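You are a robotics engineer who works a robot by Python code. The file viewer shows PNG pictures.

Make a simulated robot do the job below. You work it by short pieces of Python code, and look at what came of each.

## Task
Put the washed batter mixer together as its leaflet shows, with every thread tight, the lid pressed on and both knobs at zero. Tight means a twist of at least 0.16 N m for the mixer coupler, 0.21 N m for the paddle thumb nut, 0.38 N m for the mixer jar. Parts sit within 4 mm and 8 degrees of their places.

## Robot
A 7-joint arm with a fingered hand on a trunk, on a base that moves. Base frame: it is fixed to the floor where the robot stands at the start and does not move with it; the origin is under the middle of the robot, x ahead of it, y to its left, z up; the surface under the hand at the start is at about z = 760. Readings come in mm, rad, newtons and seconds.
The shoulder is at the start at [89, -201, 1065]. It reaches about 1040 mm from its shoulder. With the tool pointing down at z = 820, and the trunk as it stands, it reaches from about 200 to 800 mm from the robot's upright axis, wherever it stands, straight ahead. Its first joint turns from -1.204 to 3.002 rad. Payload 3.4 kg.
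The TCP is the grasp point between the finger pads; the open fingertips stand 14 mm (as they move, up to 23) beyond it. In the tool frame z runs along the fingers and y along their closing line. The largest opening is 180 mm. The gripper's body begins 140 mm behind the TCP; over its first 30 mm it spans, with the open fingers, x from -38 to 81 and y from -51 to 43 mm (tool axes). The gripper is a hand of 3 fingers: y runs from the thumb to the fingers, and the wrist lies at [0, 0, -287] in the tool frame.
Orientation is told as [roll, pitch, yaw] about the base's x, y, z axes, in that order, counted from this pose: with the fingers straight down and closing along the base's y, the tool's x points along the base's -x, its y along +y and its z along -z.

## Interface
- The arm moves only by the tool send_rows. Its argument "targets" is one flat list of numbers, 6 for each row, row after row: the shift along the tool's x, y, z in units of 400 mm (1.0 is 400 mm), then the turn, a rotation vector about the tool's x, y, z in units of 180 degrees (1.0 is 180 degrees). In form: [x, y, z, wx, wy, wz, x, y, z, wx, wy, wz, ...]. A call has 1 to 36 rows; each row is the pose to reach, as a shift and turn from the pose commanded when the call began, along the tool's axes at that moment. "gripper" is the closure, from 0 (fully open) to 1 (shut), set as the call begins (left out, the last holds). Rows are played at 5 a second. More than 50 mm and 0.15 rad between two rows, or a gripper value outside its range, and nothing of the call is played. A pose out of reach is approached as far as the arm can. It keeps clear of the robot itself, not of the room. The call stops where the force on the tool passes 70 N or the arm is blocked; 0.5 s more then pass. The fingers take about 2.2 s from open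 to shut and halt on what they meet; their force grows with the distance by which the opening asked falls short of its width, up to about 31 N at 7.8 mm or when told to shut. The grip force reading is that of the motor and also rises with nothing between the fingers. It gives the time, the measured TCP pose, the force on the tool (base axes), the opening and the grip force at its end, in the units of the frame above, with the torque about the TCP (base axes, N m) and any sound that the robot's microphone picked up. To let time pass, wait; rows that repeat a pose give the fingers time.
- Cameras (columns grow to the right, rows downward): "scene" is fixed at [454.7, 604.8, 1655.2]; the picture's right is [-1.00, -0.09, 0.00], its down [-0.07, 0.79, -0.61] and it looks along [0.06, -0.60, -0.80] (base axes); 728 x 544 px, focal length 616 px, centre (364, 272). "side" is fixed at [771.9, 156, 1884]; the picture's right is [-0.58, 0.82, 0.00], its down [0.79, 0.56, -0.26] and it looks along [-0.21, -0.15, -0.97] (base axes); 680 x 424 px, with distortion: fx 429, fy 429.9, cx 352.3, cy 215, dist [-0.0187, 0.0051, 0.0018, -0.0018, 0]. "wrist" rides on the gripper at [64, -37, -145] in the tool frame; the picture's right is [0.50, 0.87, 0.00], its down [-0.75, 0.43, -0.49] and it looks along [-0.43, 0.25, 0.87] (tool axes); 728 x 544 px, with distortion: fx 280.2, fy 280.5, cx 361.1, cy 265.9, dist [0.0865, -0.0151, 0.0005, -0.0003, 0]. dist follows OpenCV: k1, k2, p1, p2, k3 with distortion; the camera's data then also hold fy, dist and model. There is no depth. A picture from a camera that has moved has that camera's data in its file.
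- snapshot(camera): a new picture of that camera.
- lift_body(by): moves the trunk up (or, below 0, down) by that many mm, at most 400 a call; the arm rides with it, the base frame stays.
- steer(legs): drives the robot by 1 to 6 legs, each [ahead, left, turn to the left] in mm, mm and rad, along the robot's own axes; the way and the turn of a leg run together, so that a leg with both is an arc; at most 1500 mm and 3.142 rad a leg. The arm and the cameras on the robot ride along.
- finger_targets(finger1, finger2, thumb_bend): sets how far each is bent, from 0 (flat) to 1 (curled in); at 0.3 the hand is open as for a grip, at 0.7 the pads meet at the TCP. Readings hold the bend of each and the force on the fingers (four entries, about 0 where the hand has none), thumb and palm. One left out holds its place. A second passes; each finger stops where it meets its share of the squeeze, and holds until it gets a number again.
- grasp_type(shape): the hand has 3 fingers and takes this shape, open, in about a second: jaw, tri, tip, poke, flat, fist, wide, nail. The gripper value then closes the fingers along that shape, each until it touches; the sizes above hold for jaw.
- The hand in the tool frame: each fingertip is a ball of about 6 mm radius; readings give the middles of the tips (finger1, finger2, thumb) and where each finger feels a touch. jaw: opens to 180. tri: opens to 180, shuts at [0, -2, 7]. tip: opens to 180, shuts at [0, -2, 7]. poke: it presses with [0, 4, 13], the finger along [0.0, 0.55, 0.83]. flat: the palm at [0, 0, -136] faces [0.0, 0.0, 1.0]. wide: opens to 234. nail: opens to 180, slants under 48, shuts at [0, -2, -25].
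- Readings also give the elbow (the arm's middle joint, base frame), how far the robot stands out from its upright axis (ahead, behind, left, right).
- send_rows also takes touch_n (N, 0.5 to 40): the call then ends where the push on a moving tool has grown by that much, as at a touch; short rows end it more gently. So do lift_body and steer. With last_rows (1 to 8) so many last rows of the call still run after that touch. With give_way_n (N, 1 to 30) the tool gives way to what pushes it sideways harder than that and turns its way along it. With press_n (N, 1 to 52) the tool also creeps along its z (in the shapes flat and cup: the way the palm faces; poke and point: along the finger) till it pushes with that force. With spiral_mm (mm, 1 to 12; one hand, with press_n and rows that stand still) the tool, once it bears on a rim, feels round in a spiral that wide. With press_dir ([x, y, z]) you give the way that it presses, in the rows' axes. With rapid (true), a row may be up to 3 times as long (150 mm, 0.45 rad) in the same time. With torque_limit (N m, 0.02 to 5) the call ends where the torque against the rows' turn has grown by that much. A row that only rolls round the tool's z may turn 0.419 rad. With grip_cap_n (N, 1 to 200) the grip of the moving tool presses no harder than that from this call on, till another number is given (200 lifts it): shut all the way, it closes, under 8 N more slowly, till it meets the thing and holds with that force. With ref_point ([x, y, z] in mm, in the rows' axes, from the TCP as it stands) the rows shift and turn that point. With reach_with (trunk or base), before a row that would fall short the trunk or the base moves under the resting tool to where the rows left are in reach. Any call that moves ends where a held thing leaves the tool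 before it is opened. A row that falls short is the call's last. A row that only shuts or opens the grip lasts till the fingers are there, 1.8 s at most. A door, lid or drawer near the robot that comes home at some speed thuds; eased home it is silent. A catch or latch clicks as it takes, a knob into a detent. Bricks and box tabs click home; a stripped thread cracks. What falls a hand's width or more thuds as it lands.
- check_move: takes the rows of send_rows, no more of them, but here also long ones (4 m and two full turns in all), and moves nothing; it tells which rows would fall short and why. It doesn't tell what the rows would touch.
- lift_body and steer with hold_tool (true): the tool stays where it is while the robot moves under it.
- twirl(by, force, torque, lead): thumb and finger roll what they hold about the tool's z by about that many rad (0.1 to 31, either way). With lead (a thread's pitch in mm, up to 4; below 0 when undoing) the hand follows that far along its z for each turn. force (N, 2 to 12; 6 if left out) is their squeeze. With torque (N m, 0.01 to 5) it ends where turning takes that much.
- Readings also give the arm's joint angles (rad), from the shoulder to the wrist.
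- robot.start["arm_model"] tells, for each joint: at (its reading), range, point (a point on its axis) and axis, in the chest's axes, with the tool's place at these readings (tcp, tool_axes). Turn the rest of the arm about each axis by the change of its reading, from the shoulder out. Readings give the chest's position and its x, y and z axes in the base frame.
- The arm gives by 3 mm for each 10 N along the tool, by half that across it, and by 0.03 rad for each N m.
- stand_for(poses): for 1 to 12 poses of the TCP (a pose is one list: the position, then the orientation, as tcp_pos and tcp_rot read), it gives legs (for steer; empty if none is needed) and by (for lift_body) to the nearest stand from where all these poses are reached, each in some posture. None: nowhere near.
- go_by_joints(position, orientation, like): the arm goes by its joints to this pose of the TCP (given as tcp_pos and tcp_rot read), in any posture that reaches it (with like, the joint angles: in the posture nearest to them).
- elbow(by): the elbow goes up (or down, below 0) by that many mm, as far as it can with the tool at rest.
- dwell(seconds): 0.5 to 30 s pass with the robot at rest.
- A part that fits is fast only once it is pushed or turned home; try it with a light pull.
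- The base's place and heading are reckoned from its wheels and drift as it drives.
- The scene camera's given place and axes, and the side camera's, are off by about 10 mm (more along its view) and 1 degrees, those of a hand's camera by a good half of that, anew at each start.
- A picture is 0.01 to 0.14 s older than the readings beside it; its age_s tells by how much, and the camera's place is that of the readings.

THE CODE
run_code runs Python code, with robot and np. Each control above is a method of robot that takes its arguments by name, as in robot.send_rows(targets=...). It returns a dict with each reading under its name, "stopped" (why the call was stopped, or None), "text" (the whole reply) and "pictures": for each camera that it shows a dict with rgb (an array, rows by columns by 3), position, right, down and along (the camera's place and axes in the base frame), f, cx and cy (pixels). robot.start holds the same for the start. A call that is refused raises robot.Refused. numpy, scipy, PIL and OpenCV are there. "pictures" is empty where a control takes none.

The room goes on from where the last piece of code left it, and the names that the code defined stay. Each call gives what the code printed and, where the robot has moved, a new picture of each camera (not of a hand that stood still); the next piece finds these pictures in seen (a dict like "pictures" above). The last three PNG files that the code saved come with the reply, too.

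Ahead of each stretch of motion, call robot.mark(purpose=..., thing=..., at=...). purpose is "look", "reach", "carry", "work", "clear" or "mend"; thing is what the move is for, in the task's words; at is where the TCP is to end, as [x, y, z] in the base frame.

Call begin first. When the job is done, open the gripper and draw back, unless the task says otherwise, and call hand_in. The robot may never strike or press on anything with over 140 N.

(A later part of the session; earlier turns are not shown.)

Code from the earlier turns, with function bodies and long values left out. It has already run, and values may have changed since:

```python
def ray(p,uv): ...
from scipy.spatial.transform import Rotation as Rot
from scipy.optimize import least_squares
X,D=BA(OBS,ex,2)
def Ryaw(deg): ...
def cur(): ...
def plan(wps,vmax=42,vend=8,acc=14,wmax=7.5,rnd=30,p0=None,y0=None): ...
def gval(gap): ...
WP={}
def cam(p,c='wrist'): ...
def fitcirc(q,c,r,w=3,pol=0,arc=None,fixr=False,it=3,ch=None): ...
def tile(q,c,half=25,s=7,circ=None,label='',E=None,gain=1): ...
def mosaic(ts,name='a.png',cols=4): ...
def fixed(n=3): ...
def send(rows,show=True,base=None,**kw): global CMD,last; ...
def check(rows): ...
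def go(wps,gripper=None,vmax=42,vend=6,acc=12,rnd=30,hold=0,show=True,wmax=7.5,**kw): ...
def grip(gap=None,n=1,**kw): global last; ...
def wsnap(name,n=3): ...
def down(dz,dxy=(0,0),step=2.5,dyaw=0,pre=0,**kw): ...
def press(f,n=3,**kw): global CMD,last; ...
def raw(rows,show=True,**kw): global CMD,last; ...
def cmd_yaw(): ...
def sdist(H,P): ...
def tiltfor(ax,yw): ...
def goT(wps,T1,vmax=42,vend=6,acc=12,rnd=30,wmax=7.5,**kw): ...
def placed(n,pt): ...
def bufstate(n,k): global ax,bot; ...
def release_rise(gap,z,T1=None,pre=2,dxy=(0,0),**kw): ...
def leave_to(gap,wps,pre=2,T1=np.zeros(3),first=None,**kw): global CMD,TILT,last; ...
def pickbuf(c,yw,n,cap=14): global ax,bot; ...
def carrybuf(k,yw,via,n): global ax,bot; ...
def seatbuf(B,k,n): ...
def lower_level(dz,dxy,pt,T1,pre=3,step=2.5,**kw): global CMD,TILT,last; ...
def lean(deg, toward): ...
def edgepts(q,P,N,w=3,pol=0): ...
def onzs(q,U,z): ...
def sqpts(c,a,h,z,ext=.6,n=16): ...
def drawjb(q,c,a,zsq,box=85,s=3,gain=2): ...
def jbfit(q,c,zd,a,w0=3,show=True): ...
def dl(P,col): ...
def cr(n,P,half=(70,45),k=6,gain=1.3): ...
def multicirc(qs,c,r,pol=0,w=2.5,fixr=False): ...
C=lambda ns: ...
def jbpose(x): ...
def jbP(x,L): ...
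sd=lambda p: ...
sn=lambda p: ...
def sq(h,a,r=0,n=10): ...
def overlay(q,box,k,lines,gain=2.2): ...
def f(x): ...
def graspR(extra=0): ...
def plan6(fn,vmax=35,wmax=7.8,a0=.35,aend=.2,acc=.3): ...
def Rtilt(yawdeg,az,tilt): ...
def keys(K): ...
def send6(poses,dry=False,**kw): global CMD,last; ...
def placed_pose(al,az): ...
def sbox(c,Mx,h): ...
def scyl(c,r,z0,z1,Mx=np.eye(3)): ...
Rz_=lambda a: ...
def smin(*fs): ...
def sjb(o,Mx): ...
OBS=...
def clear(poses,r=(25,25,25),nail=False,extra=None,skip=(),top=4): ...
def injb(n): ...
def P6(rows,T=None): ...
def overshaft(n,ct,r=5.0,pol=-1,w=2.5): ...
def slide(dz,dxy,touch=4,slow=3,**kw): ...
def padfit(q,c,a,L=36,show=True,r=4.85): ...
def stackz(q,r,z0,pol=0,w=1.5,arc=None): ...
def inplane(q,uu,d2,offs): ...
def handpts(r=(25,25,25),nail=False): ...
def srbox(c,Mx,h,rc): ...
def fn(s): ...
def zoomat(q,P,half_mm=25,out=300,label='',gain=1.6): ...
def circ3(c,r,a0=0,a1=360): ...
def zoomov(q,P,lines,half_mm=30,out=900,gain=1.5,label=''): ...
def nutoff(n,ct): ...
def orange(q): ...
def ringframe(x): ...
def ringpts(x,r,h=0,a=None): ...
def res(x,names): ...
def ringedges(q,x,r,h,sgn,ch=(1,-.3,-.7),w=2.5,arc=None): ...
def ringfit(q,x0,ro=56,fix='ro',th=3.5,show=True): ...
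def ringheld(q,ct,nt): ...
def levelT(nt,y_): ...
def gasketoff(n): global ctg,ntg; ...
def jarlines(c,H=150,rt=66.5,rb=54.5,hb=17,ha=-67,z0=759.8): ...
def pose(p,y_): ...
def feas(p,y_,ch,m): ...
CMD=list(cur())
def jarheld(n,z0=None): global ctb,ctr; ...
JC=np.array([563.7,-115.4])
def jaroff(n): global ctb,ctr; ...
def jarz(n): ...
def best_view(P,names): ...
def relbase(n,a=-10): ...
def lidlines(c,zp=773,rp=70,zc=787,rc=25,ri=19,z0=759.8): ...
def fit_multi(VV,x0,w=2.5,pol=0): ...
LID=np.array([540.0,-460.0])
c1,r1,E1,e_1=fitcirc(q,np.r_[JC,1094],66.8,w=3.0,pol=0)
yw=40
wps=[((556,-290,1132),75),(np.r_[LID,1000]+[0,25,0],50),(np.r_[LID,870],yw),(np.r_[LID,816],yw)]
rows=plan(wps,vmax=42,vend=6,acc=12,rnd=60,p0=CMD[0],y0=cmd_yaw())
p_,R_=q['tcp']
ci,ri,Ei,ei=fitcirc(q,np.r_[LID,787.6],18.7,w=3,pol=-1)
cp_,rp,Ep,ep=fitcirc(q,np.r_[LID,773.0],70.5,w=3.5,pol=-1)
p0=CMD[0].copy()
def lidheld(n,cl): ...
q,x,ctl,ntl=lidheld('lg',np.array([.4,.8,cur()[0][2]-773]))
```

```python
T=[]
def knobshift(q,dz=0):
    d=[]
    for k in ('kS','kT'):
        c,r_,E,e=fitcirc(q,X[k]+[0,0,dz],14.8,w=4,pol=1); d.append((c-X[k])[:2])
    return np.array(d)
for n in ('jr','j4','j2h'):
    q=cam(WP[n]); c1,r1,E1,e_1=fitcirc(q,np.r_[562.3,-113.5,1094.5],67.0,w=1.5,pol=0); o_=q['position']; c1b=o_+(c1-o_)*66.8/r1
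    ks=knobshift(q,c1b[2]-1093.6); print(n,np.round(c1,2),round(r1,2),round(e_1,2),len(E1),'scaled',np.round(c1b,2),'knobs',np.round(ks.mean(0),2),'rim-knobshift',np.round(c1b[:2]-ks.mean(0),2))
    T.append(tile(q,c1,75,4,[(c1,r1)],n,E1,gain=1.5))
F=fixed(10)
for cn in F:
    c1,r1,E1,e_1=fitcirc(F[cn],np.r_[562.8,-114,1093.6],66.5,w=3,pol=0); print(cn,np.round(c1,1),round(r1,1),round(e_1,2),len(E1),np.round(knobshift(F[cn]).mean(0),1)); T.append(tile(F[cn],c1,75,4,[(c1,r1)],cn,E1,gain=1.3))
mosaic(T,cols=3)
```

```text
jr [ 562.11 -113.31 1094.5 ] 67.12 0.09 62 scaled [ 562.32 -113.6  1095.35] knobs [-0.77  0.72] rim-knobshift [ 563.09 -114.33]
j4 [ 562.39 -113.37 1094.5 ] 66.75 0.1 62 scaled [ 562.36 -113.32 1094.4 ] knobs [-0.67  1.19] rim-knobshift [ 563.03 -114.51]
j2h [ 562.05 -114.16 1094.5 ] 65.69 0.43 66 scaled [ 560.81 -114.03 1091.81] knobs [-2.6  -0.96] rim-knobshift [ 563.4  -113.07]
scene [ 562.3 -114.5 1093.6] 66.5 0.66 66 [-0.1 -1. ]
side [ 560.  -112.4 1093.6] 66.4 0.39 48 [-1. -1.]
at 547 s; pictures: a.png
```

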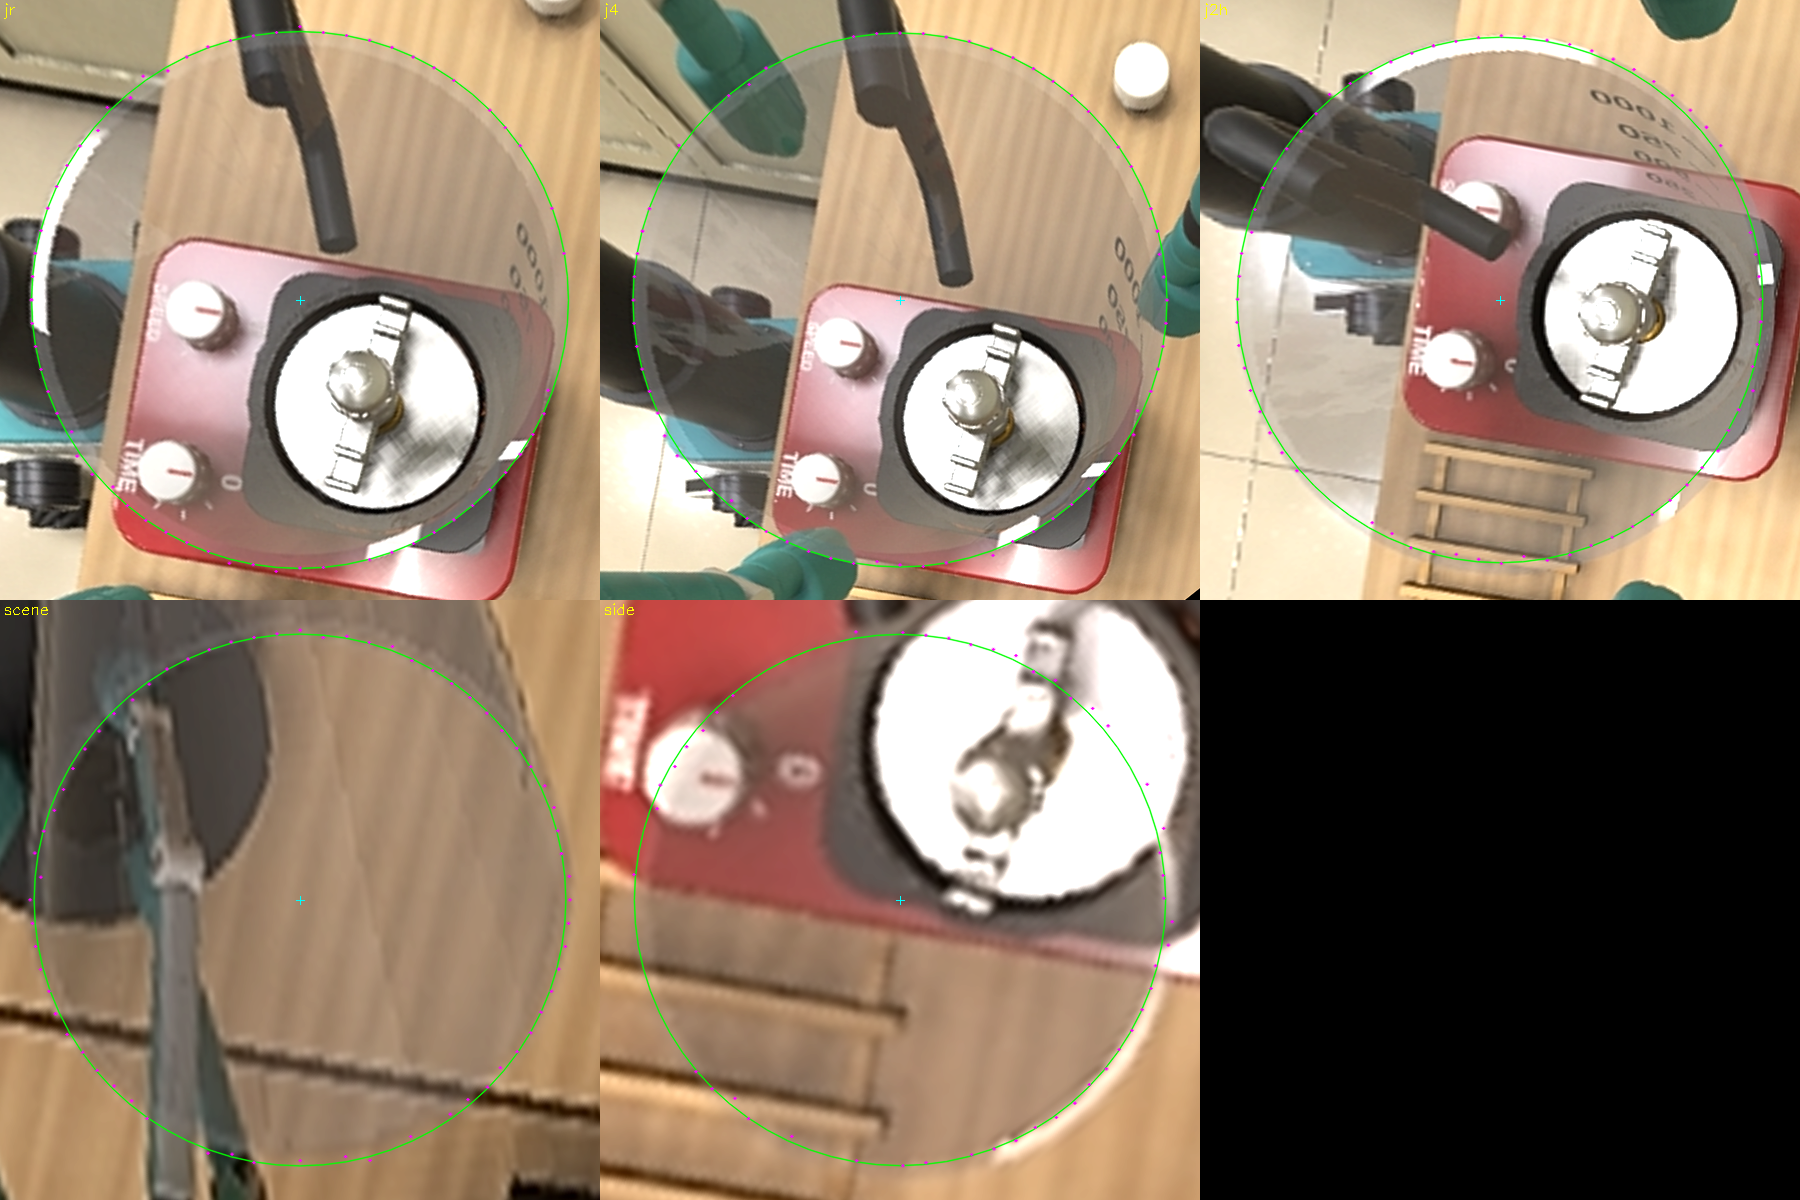

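```python
RIM=np.array([562.3,-113.5,1094.5]); yw=-40
hov=np.r_[RIM[:2],1094.5+7+12.6]-Ryaw(yw)@ctl
wps=[((540,-458,830),40),((545,-400,1040),12),((553,-270,1152),-15),(np.r_[hov[:2],1152],yw),(hov,yw)]
rows=plan(wps,vmax=42,vend=4,acc=9,rnd=45,p0=CMD[0],y0=cmd_yaw())
lidx=np.array([[rr*np.cos(a),rr*np.sin(a),z_,3] for a in np.radians(np.arange(0,360,10)) for rr,z_ in ((68,18),(60,27))])
for r_ in rows: print(np.round(r_[0]),round(r_[1]),end=' '); clear([r_],r=(30,)*3,extra=lidx,skip=('lid','table','stack','jb'),top=1)
robot.mark(purpose="carry",thing="lid",at=hov.tolist())
r=go(wps,vmax=42,vend=4,acc=9,rnd=45)
def lidoff(n):
    global ctl,ntl
    q,x,ctl,ntl=lidheld(n,ctl); ks=knobshift(q); print('knobs',np.round(ks,2)); rim=np.array([563.05,-114.4])+ks.mean(0)
    print('lid - rim by knobs',np.round(x[:2]-rim,2),'by readings',np.round(x[:3]-RIM,2)); return q,x
q,x=lidoff('ls'); F=fixed(10)
mosaic([zoomov(F['scene'],RIM,[(circ3(RIM,66.8),(0,255,0)),(circ3(x[:3],70.7),(255,0,0))],90,900,1.6),zoomat(F['side'],RIM,90,900,gain=1.5)])
```

```text
[ 540. -460.  799.] 40 clearance [('mixer', (173.2, 0, 34))]
[ 540. -458.  817.] 40 clearance [('mixer', (172.1, 0, 34))]
[ 540. -454.  842.] 38 clearance [('mixer', (169.5, 0, 34))]
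[ 541. -446.  875.] 34 clearance [('mixer', (169.8, 0, 34))]
[ 542. -435.  914.] 29 clearance [('mixer', (162.5, 0, 103))]
[ 543. -424.  953.] 24 clearance [('mixer', (159.5, 0, 101))]
[ 544. -413.  991.] 19 clearance [('jar', (159.8, 0, 99))]
[ 545. -399. 1029.] 13 clearance [('jar', (145.4, 0, 99))]
[ 547. -375. 1061.] 7 clearance [('jar', (121.4, 0, 97))]
[ 548. -345. 1087.] 1 clearance [('jar', (91.6, 0, 95))]
[ 550. -315. 1113.] -6 clearance [('jar', (61.0, 0, 95))]
[ 552. -283. 1137.] -12 clearance [('jar', (37.2, 0, 93))]
[ 554. -245. 1150.] -19 clearance [('jar', (25.5, 0, 94))]
[ 557. -205. 1152.] -25 clearance [('jar', (27.0, 0, 84))]
[ 559. -167. 1152.] -32 clearance [('jar', (27.0, 0, 78))]
[ 561. -138. 1151.] -36 clearance [('jar', (26.1, 0, 78))]
[ 562. -118. 1146.] -40 clearance [('jar', (20.8, 0, 78))]
[ 562. -115. 1134.] -40 clearance [('jar', (9.3, 0, 78))]
[ 562. -115. 1130.] -40 clearance [('jar', (5.5, 0, 78))]
t 551.7 stop: None | p [561.7, -114.3, 1130.8] rot [  0.    0.  -39.9] F [-0.7, -0.7, -1.5] T [0.0, -0.01, 0.02] gap 46.5 ff 14.0
   tips [[26.6, 14.8, 7.3], [-24.4, 15.7, 7.5], [0.8, -26.8, 6.5]] fF [12.6, 12.1, 0.1, 0.0, 12.9, 0.0] q [1.325, 0.911, -1.227, 2.274, 1.543, -1.784, 0.461]
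   > touch: [[22.9, 12.6, 7.3], [-22.4, 13.7, 6.7], [-1.2, -24.4, 7.0]]
   > joints allow a turn about the tool's z of: [2.443, -3.316]
   err [-0.3  0.5  0.3]
lid [ 561.479 -112.702 1114.151   -0.006    0.003] res 0.06 69 in tool [ 0.39  1.89 16.3 ] [ 0.006 -0.001 -1.   ]
knobs [[-0.76 -0.77]
 [-0.51 -0.72]]
lid - rim by knobs [-0.93  2.44] by readings [-0.82  0.8  19.65]
at 552 s; pictures: scene, wrist, side, a.png
```

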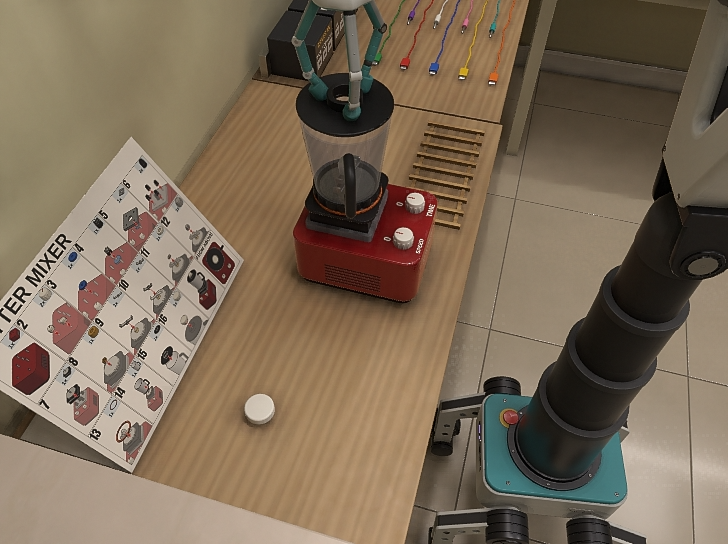

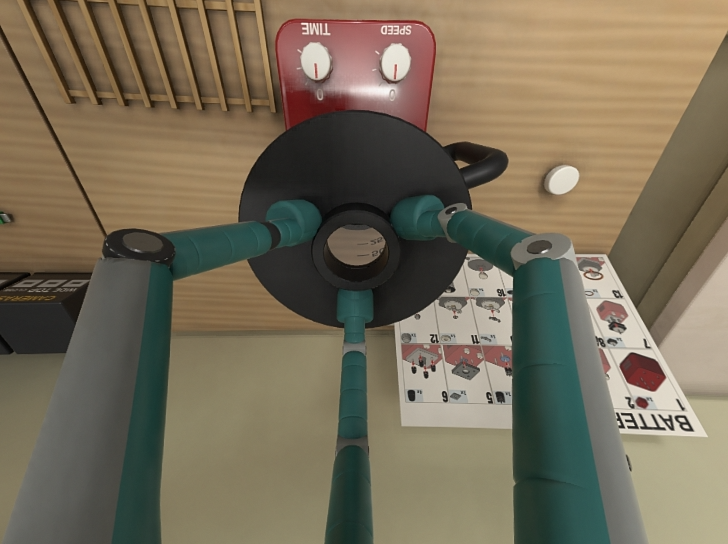

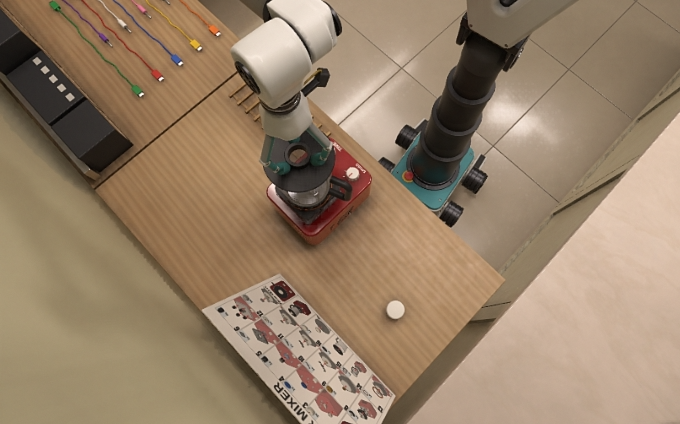

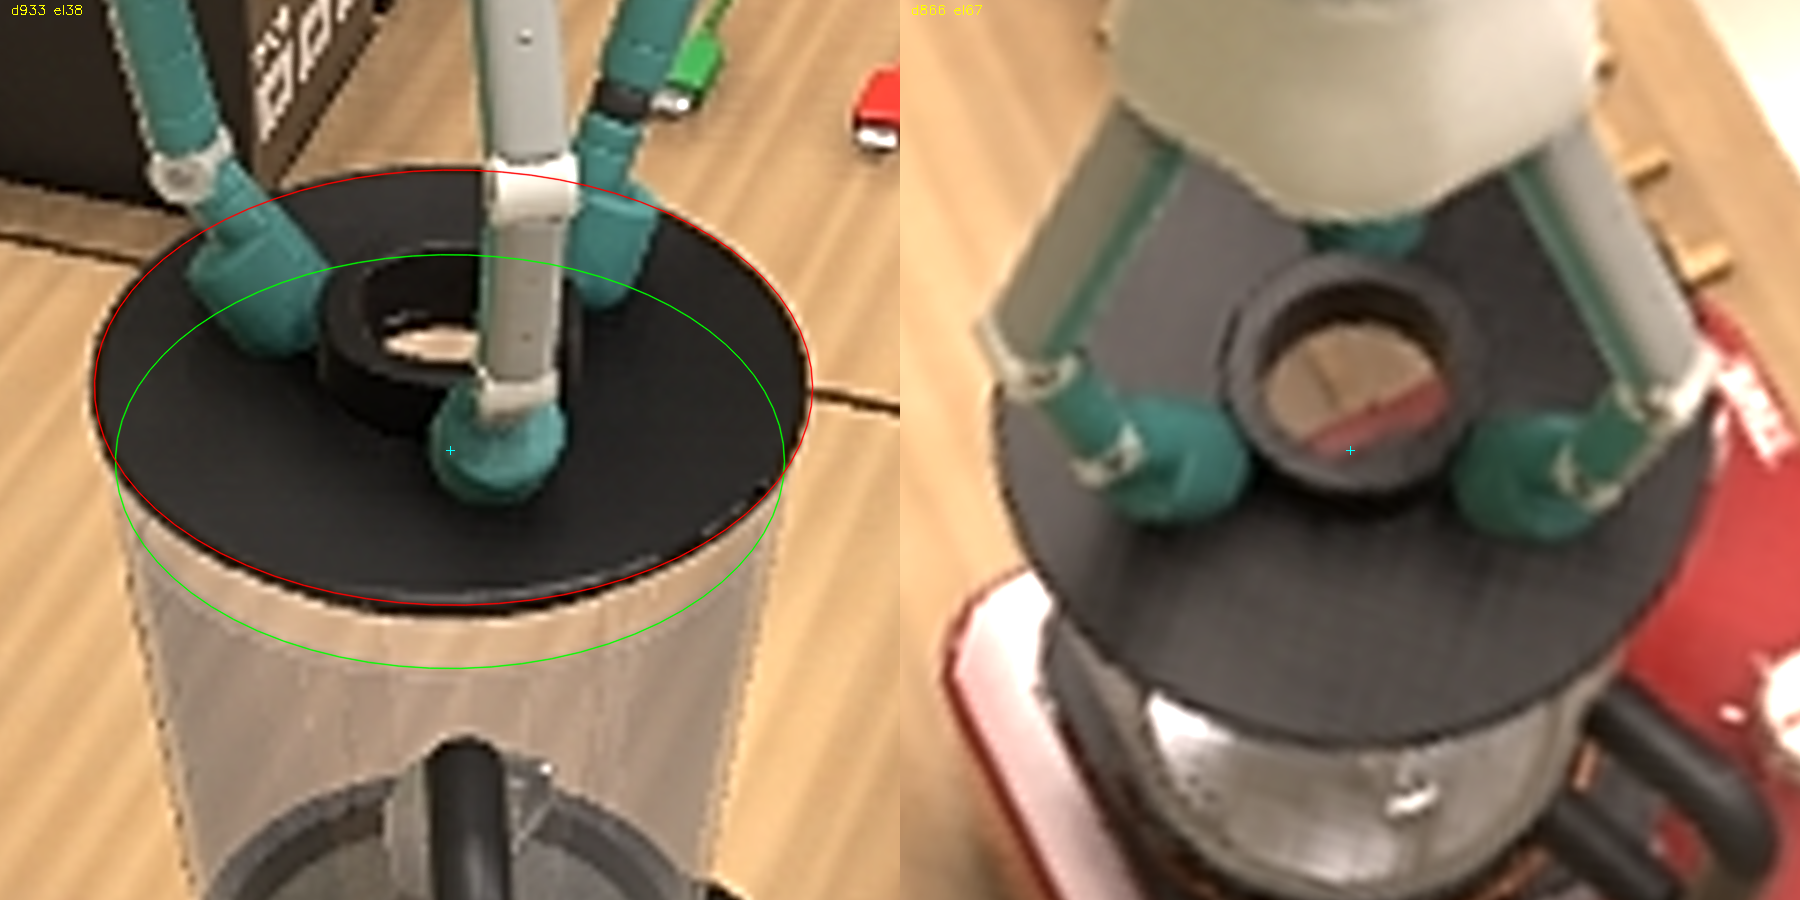

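```python
robot.mark(purpose="carry",thing="lid",at=(cur()[0]+[.6,-1.8,-16]).tolist())
r=down(19,dxy=(.6,-1.8),step=2,pre=2,touch_n=3)
q,x=lidoff('ld'); F=fixed(10)
mosaic([zoomov(F['scene'],RIM,[(circ3(RIM,66.8),(0,255,0)),(circ3(x[:3],70.7),(255,0,0))],90,900,1.6),zoomat(F['side'],RIM,90,900,gain=1.5)])
```

```text
t 554.3 stop: None | p [561.2, -115.3, 1111.1] rot [  0.    0.  -39.9] F [-0.4, 0.6, -0.9] T [0.0, 0.04, 0.0] gap 46.6 ff 14.7
   tips [[26.6, 14.8, 7.3], [-24.4, 15.7, 7.5], [-0.3, -28.7, 6.8]] fF [13.1, 12.7, 0.1, 0.1, 13.4, 0.0] q [1.292, 0.916, -1.246, 2.274, 1.499, -1.761, 0.45]
   > touch: [[23.1, 13.2, 7.3], [-21.6, 13.1, 7.3], [-0.5, -23.6, 6.4]]
   > joints allow a turn about the tool's z of: [2.443, -3.316]
   err [-1.4  1.3 -0.4]
lid [ 561.864 -113.959 1094.693   -0.009    0.001] res 0.05 72 in tool [ 0.39  1.65 16.19] [ 0.005 -0.006 -1.   ]
knobs [[ 0.19 -0.74]
 [ 0.53 -0.45]]
lid - rim by knobs [-1.54  1.04] by readings [-0.44 -0.46  0.19]
at 554 s; pictures: scene, wrist, side, a.png
```

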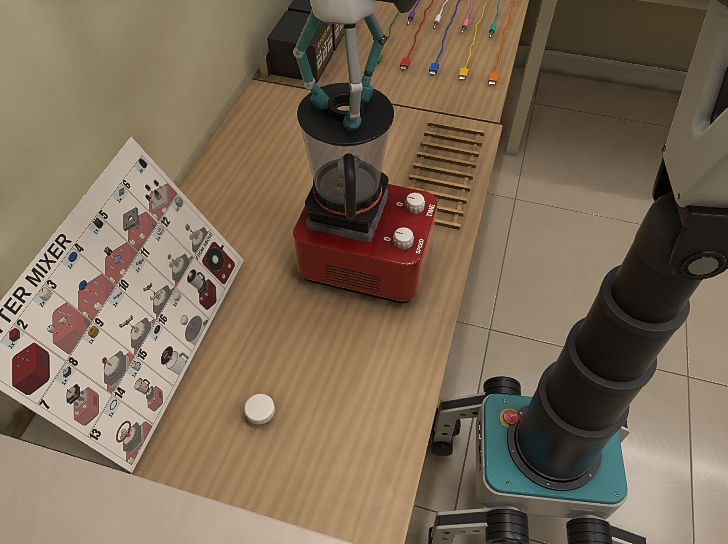

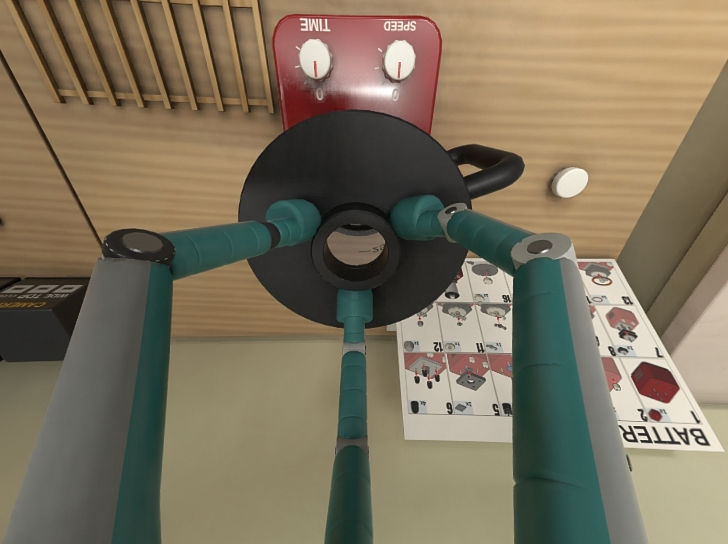

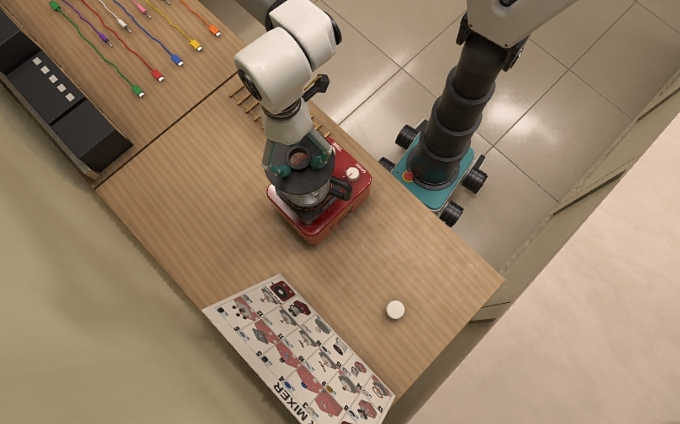

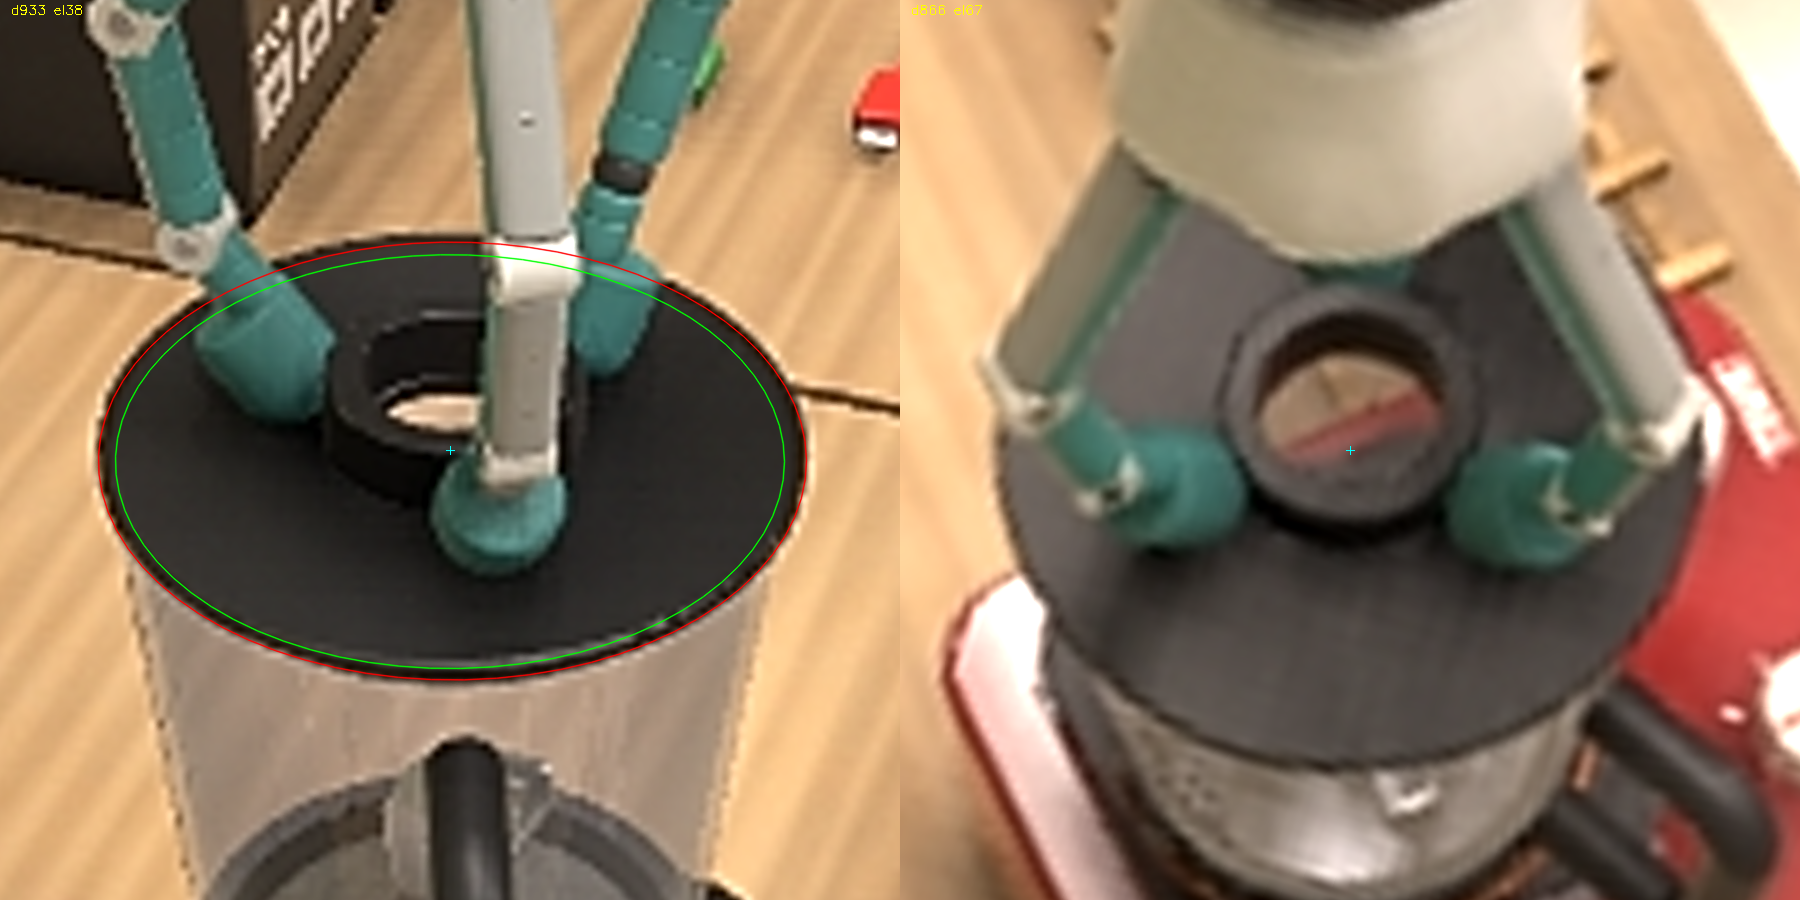

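```python
robot.mark(purpose="work",thing="lid",at=(cur()[0]+[0,0,-3]).tolist())
r=press(8,n=4)
q,x=lidoff('lp1')
r=press(28,n=6)
q,x=lidoff('lp2'); F=fixed(10)
mosaic([zoomov(F['scene'],RIM,[(circ3(RIM,66.8),(0,255,0)),(circ3(x[:3],70.7),(255,0,0))],90,900,1.6),zoomat(F['side'],RIM,90,900,gain=1.5)])
```

```text
t 555.2 stop: None | p [562.5, -115.9, 1111.7] rot [  0.1   0.  -39.8] F [-1.0, 0.0, 7.0] T [0.06, 0.06, 0.01] gap 47.6 ff 14.1
   tips [[26.6, 15.3, 5.7], [-25.2, 13.8, 6.5], [-0.2, -27.6, 6.3]] fF [16.5, 14.3, 0.0, 0.1, 13.5, 0.1] q [1.286, 0.918, -1.246, 2.271, 1.494, -1.756, 0.445]
   > mean force: [-0.23, -0.33, 4.96]
   > touch: [[23.9, 12.8, 7.8], [-21.8, 13.0, 7.5], [-0.1, -24.3, 6.4]]
   > joints allow a turn about the tool's z of: [2.618, -3.316]
lid [ 563.137 -114.591 1094.808   -0.003   -0.001] res 0.06 72 in tool [ 0.36  1.32 15.59] [ 0.001  0.001 -1.   ]
knobs [[ 1.49 -0.83]
 [ 1.77 -0.63]]
lid - rim by knobs [-1.54  0.54] by readings [ 0.84 -1.09  0.31]
t 556.6 stop: None | p [563.0, -114.4, 1110.3] rot [  0.5  -0.3 -39.9] F [-2.9, -1.0, 26.8] T [0.09, 0.13, -0.03] gap 49.9 ff 13.7
   tips [[25.8, 14.4, 5.9], [-25.2, 13.8, 6.5], [-0.2, -27.6, 6.3]] fF [22.8, 18.9, 0.0, 0.1, 20.2, 0.0] q [1.281, 0.916, -1.246, 2.265, 1.485, -1.751, 0.44]
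   > mean force: [-1.64, -0.69, 21.51]
   > touch: [[24.0, 12.9, 8.8], [-22.6, 12.5, 8.1], [1.2, -26.8, 7.4]]
   > joints allow a turn about the tool's z of: [2.618, -3.316]
   > heard: snap
lid [ 562.667 -112.729 1095.069    0.       0.003] res 0.05 71 in tool [ 0.44  0.82 14.92] [-0.001  0.008 -1.   ]
knobs [[0.14 0.15]
 [0.38 0.25]]
lid - rim by knobs [-0.64  1.47] by readings [0.37 0.77 0.57]
at 557 s; pictures: scene, wrist, side, a.png
```

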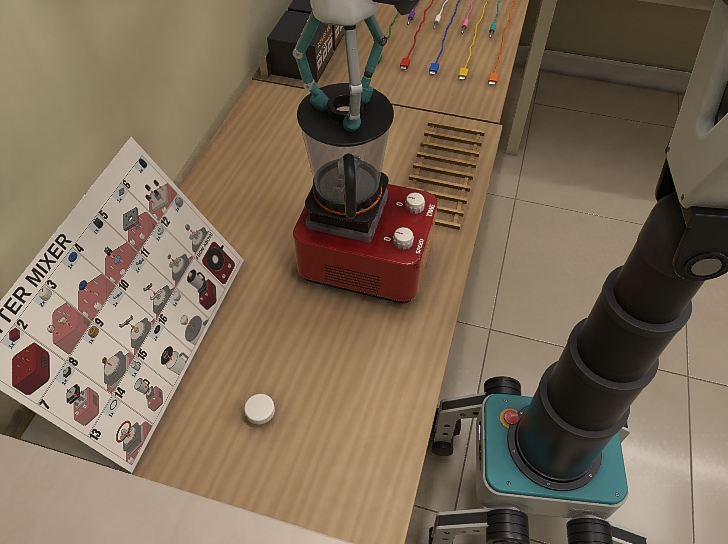

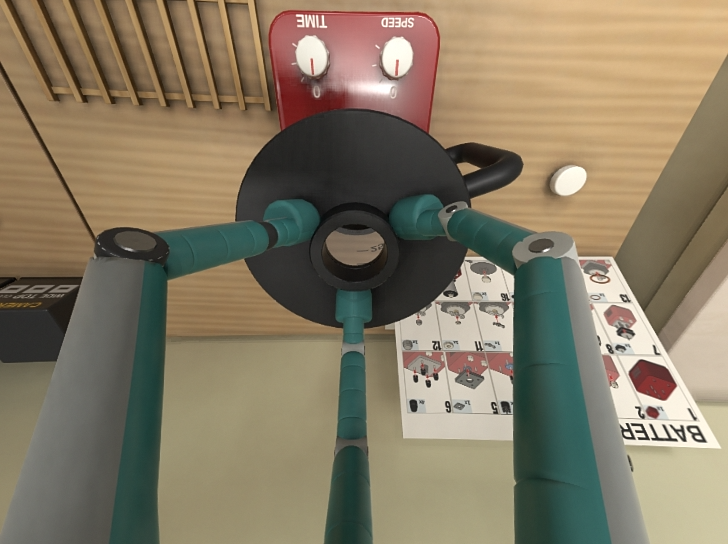

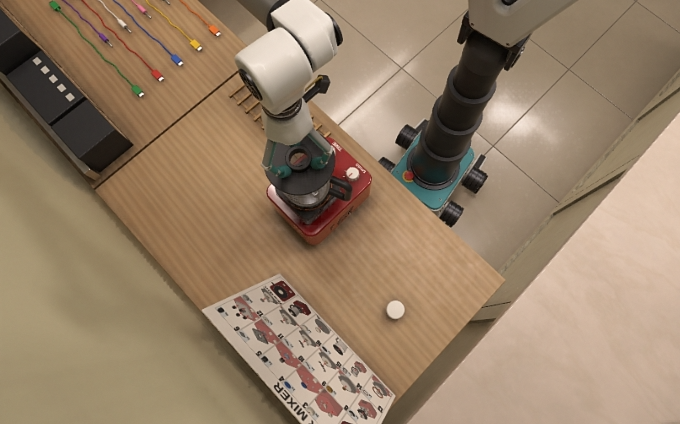

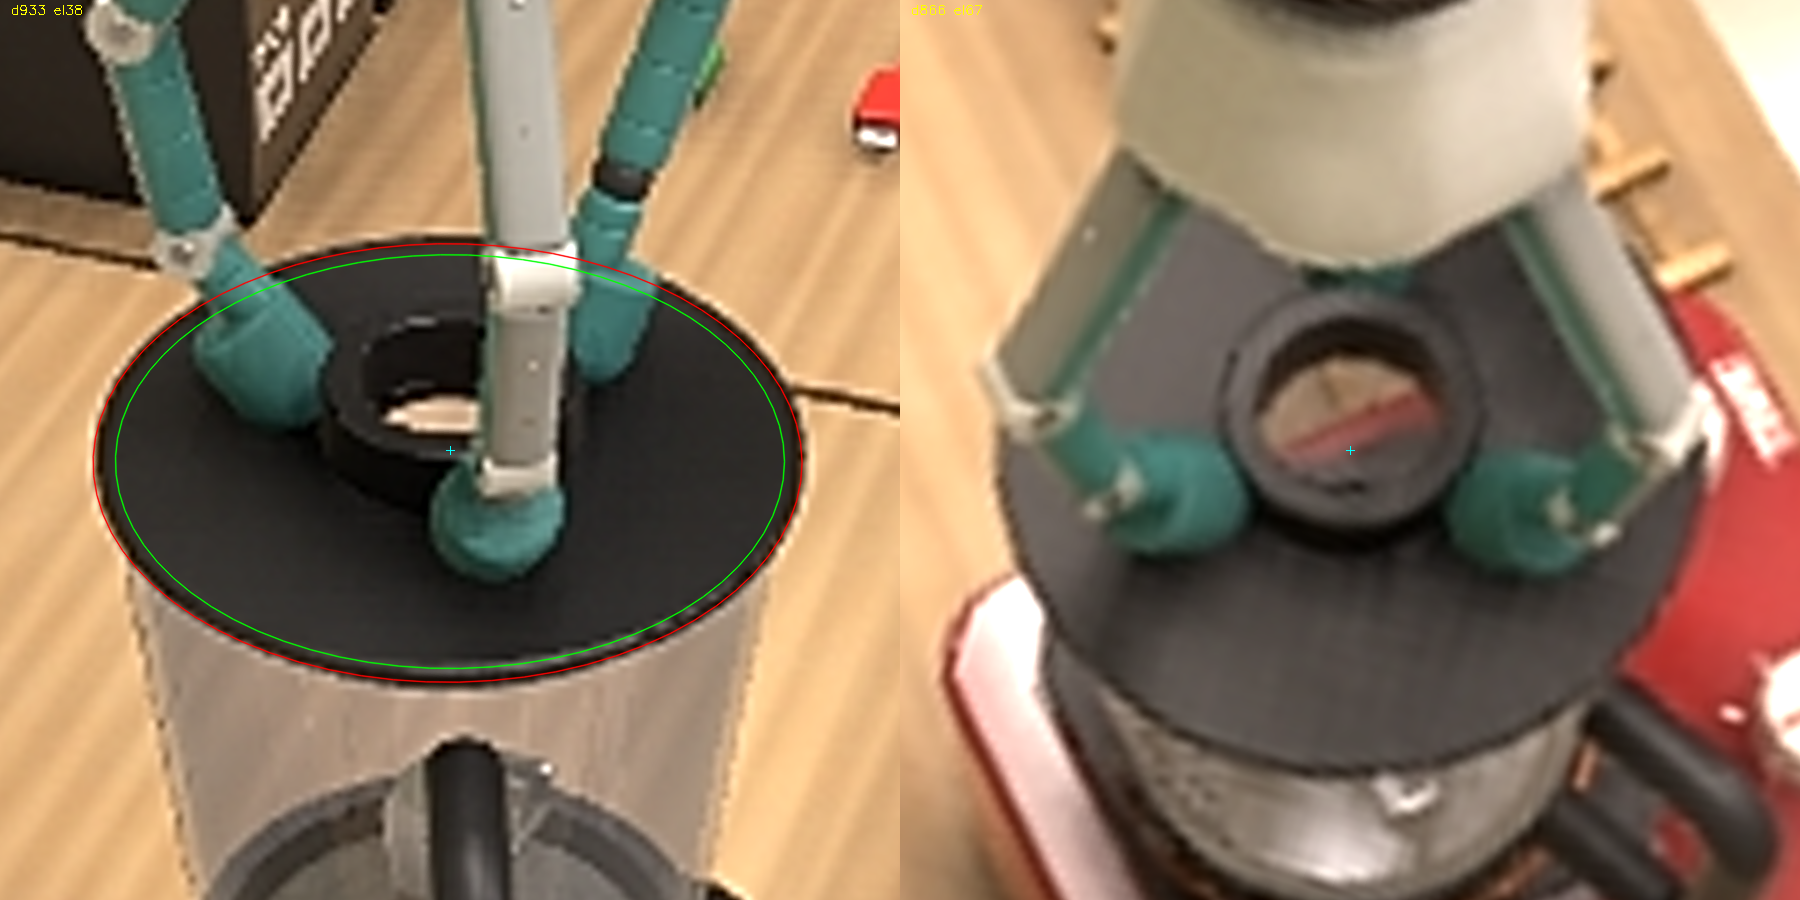

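```python
robot.mark(purpose="clear",thing="lid",at=[563,-114.4,1150])
r=raw([[0,0,-z/400,0,0,0] for z in (4,8,9.5,13,26,42,50)],gripper=float(gval(68)))
q,x,_,_=lidheld('lr',np.array([.4,.8,cur()[0][2]-1095]))
F=fixed(10); CAP=np.array([661.2,218.3,772.])
L=best_view(CAP,list(WP)); print([(round(a),b) for a,b in L][:30])
T=[zoomat(F['scene'],CAP,38,380,label='scene',gain=1.1),zoomat(F['side'],CAP,38,380,label='side',gain=1.)]+[zoomat(cam(WP[n]),CAP,38,380,label=n,gain=1.3) for _,n in L[:10]]+[zoomat(cam(WP[n]),CAP,38,380,label=n,gain=1.3) for n in ('gd','j4','lr')]
mosaic(T,cols=5)
```

```text
t 558.5 stop: None | p [561.8, -117.0, 1149.4] rot [  0.    0.  -39.8] F [0.1, 0.0, 0.1] T [0.01, 0.0, -0.02] gap 67.1 ff 0.0
   tips [[35.5, 21.3, 7.7], [-33.7, 19.7, 8.6], [0.0, -39.8, 8.9]] fF [0.0, 0.1, 0.0, 0.0, 0.0, 0.0] q [1.347, 0.908, -1.196, 2.267, 1.587, -1.813, 0.461]
   > joints allow a turn about the tool's z of: [2.443, -3.316]
lid [ 562.52  -113.46  1096.161    0.004    0.002] res 0.08 67 in tool [ 1.38  2.25 52.92] [-0.004  0.006 -1.   ]
[(180, 'b3g'), (198, 'spg'), (201, 'b3h'), (202, 'm1'), (209, 'sph'), (215, 'sph2'), (219, 'plg'), (231, 'plh'), (232, 'pll'), (246, 'w11'), (250, 'jbg2'), (269, 'w10'), (274, 'jbh2'), (306, 'm6'), (315, 'm5'), (326, 'b2g'), (334, 'w5'), (340, 'b2h'), (341, 'w36'), (347, 'b1g'), (352, 'psg'), (353, 'w4'), (353, 'w4b'), (359, 'psh'), (360, 'psl'), (361, 'w35'), (362, 'b1h'), (375, 'w3'), (457, 'w2'), (459, 'w33')]
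at 559 s; pictures: scene, wrist, side, a.png
```

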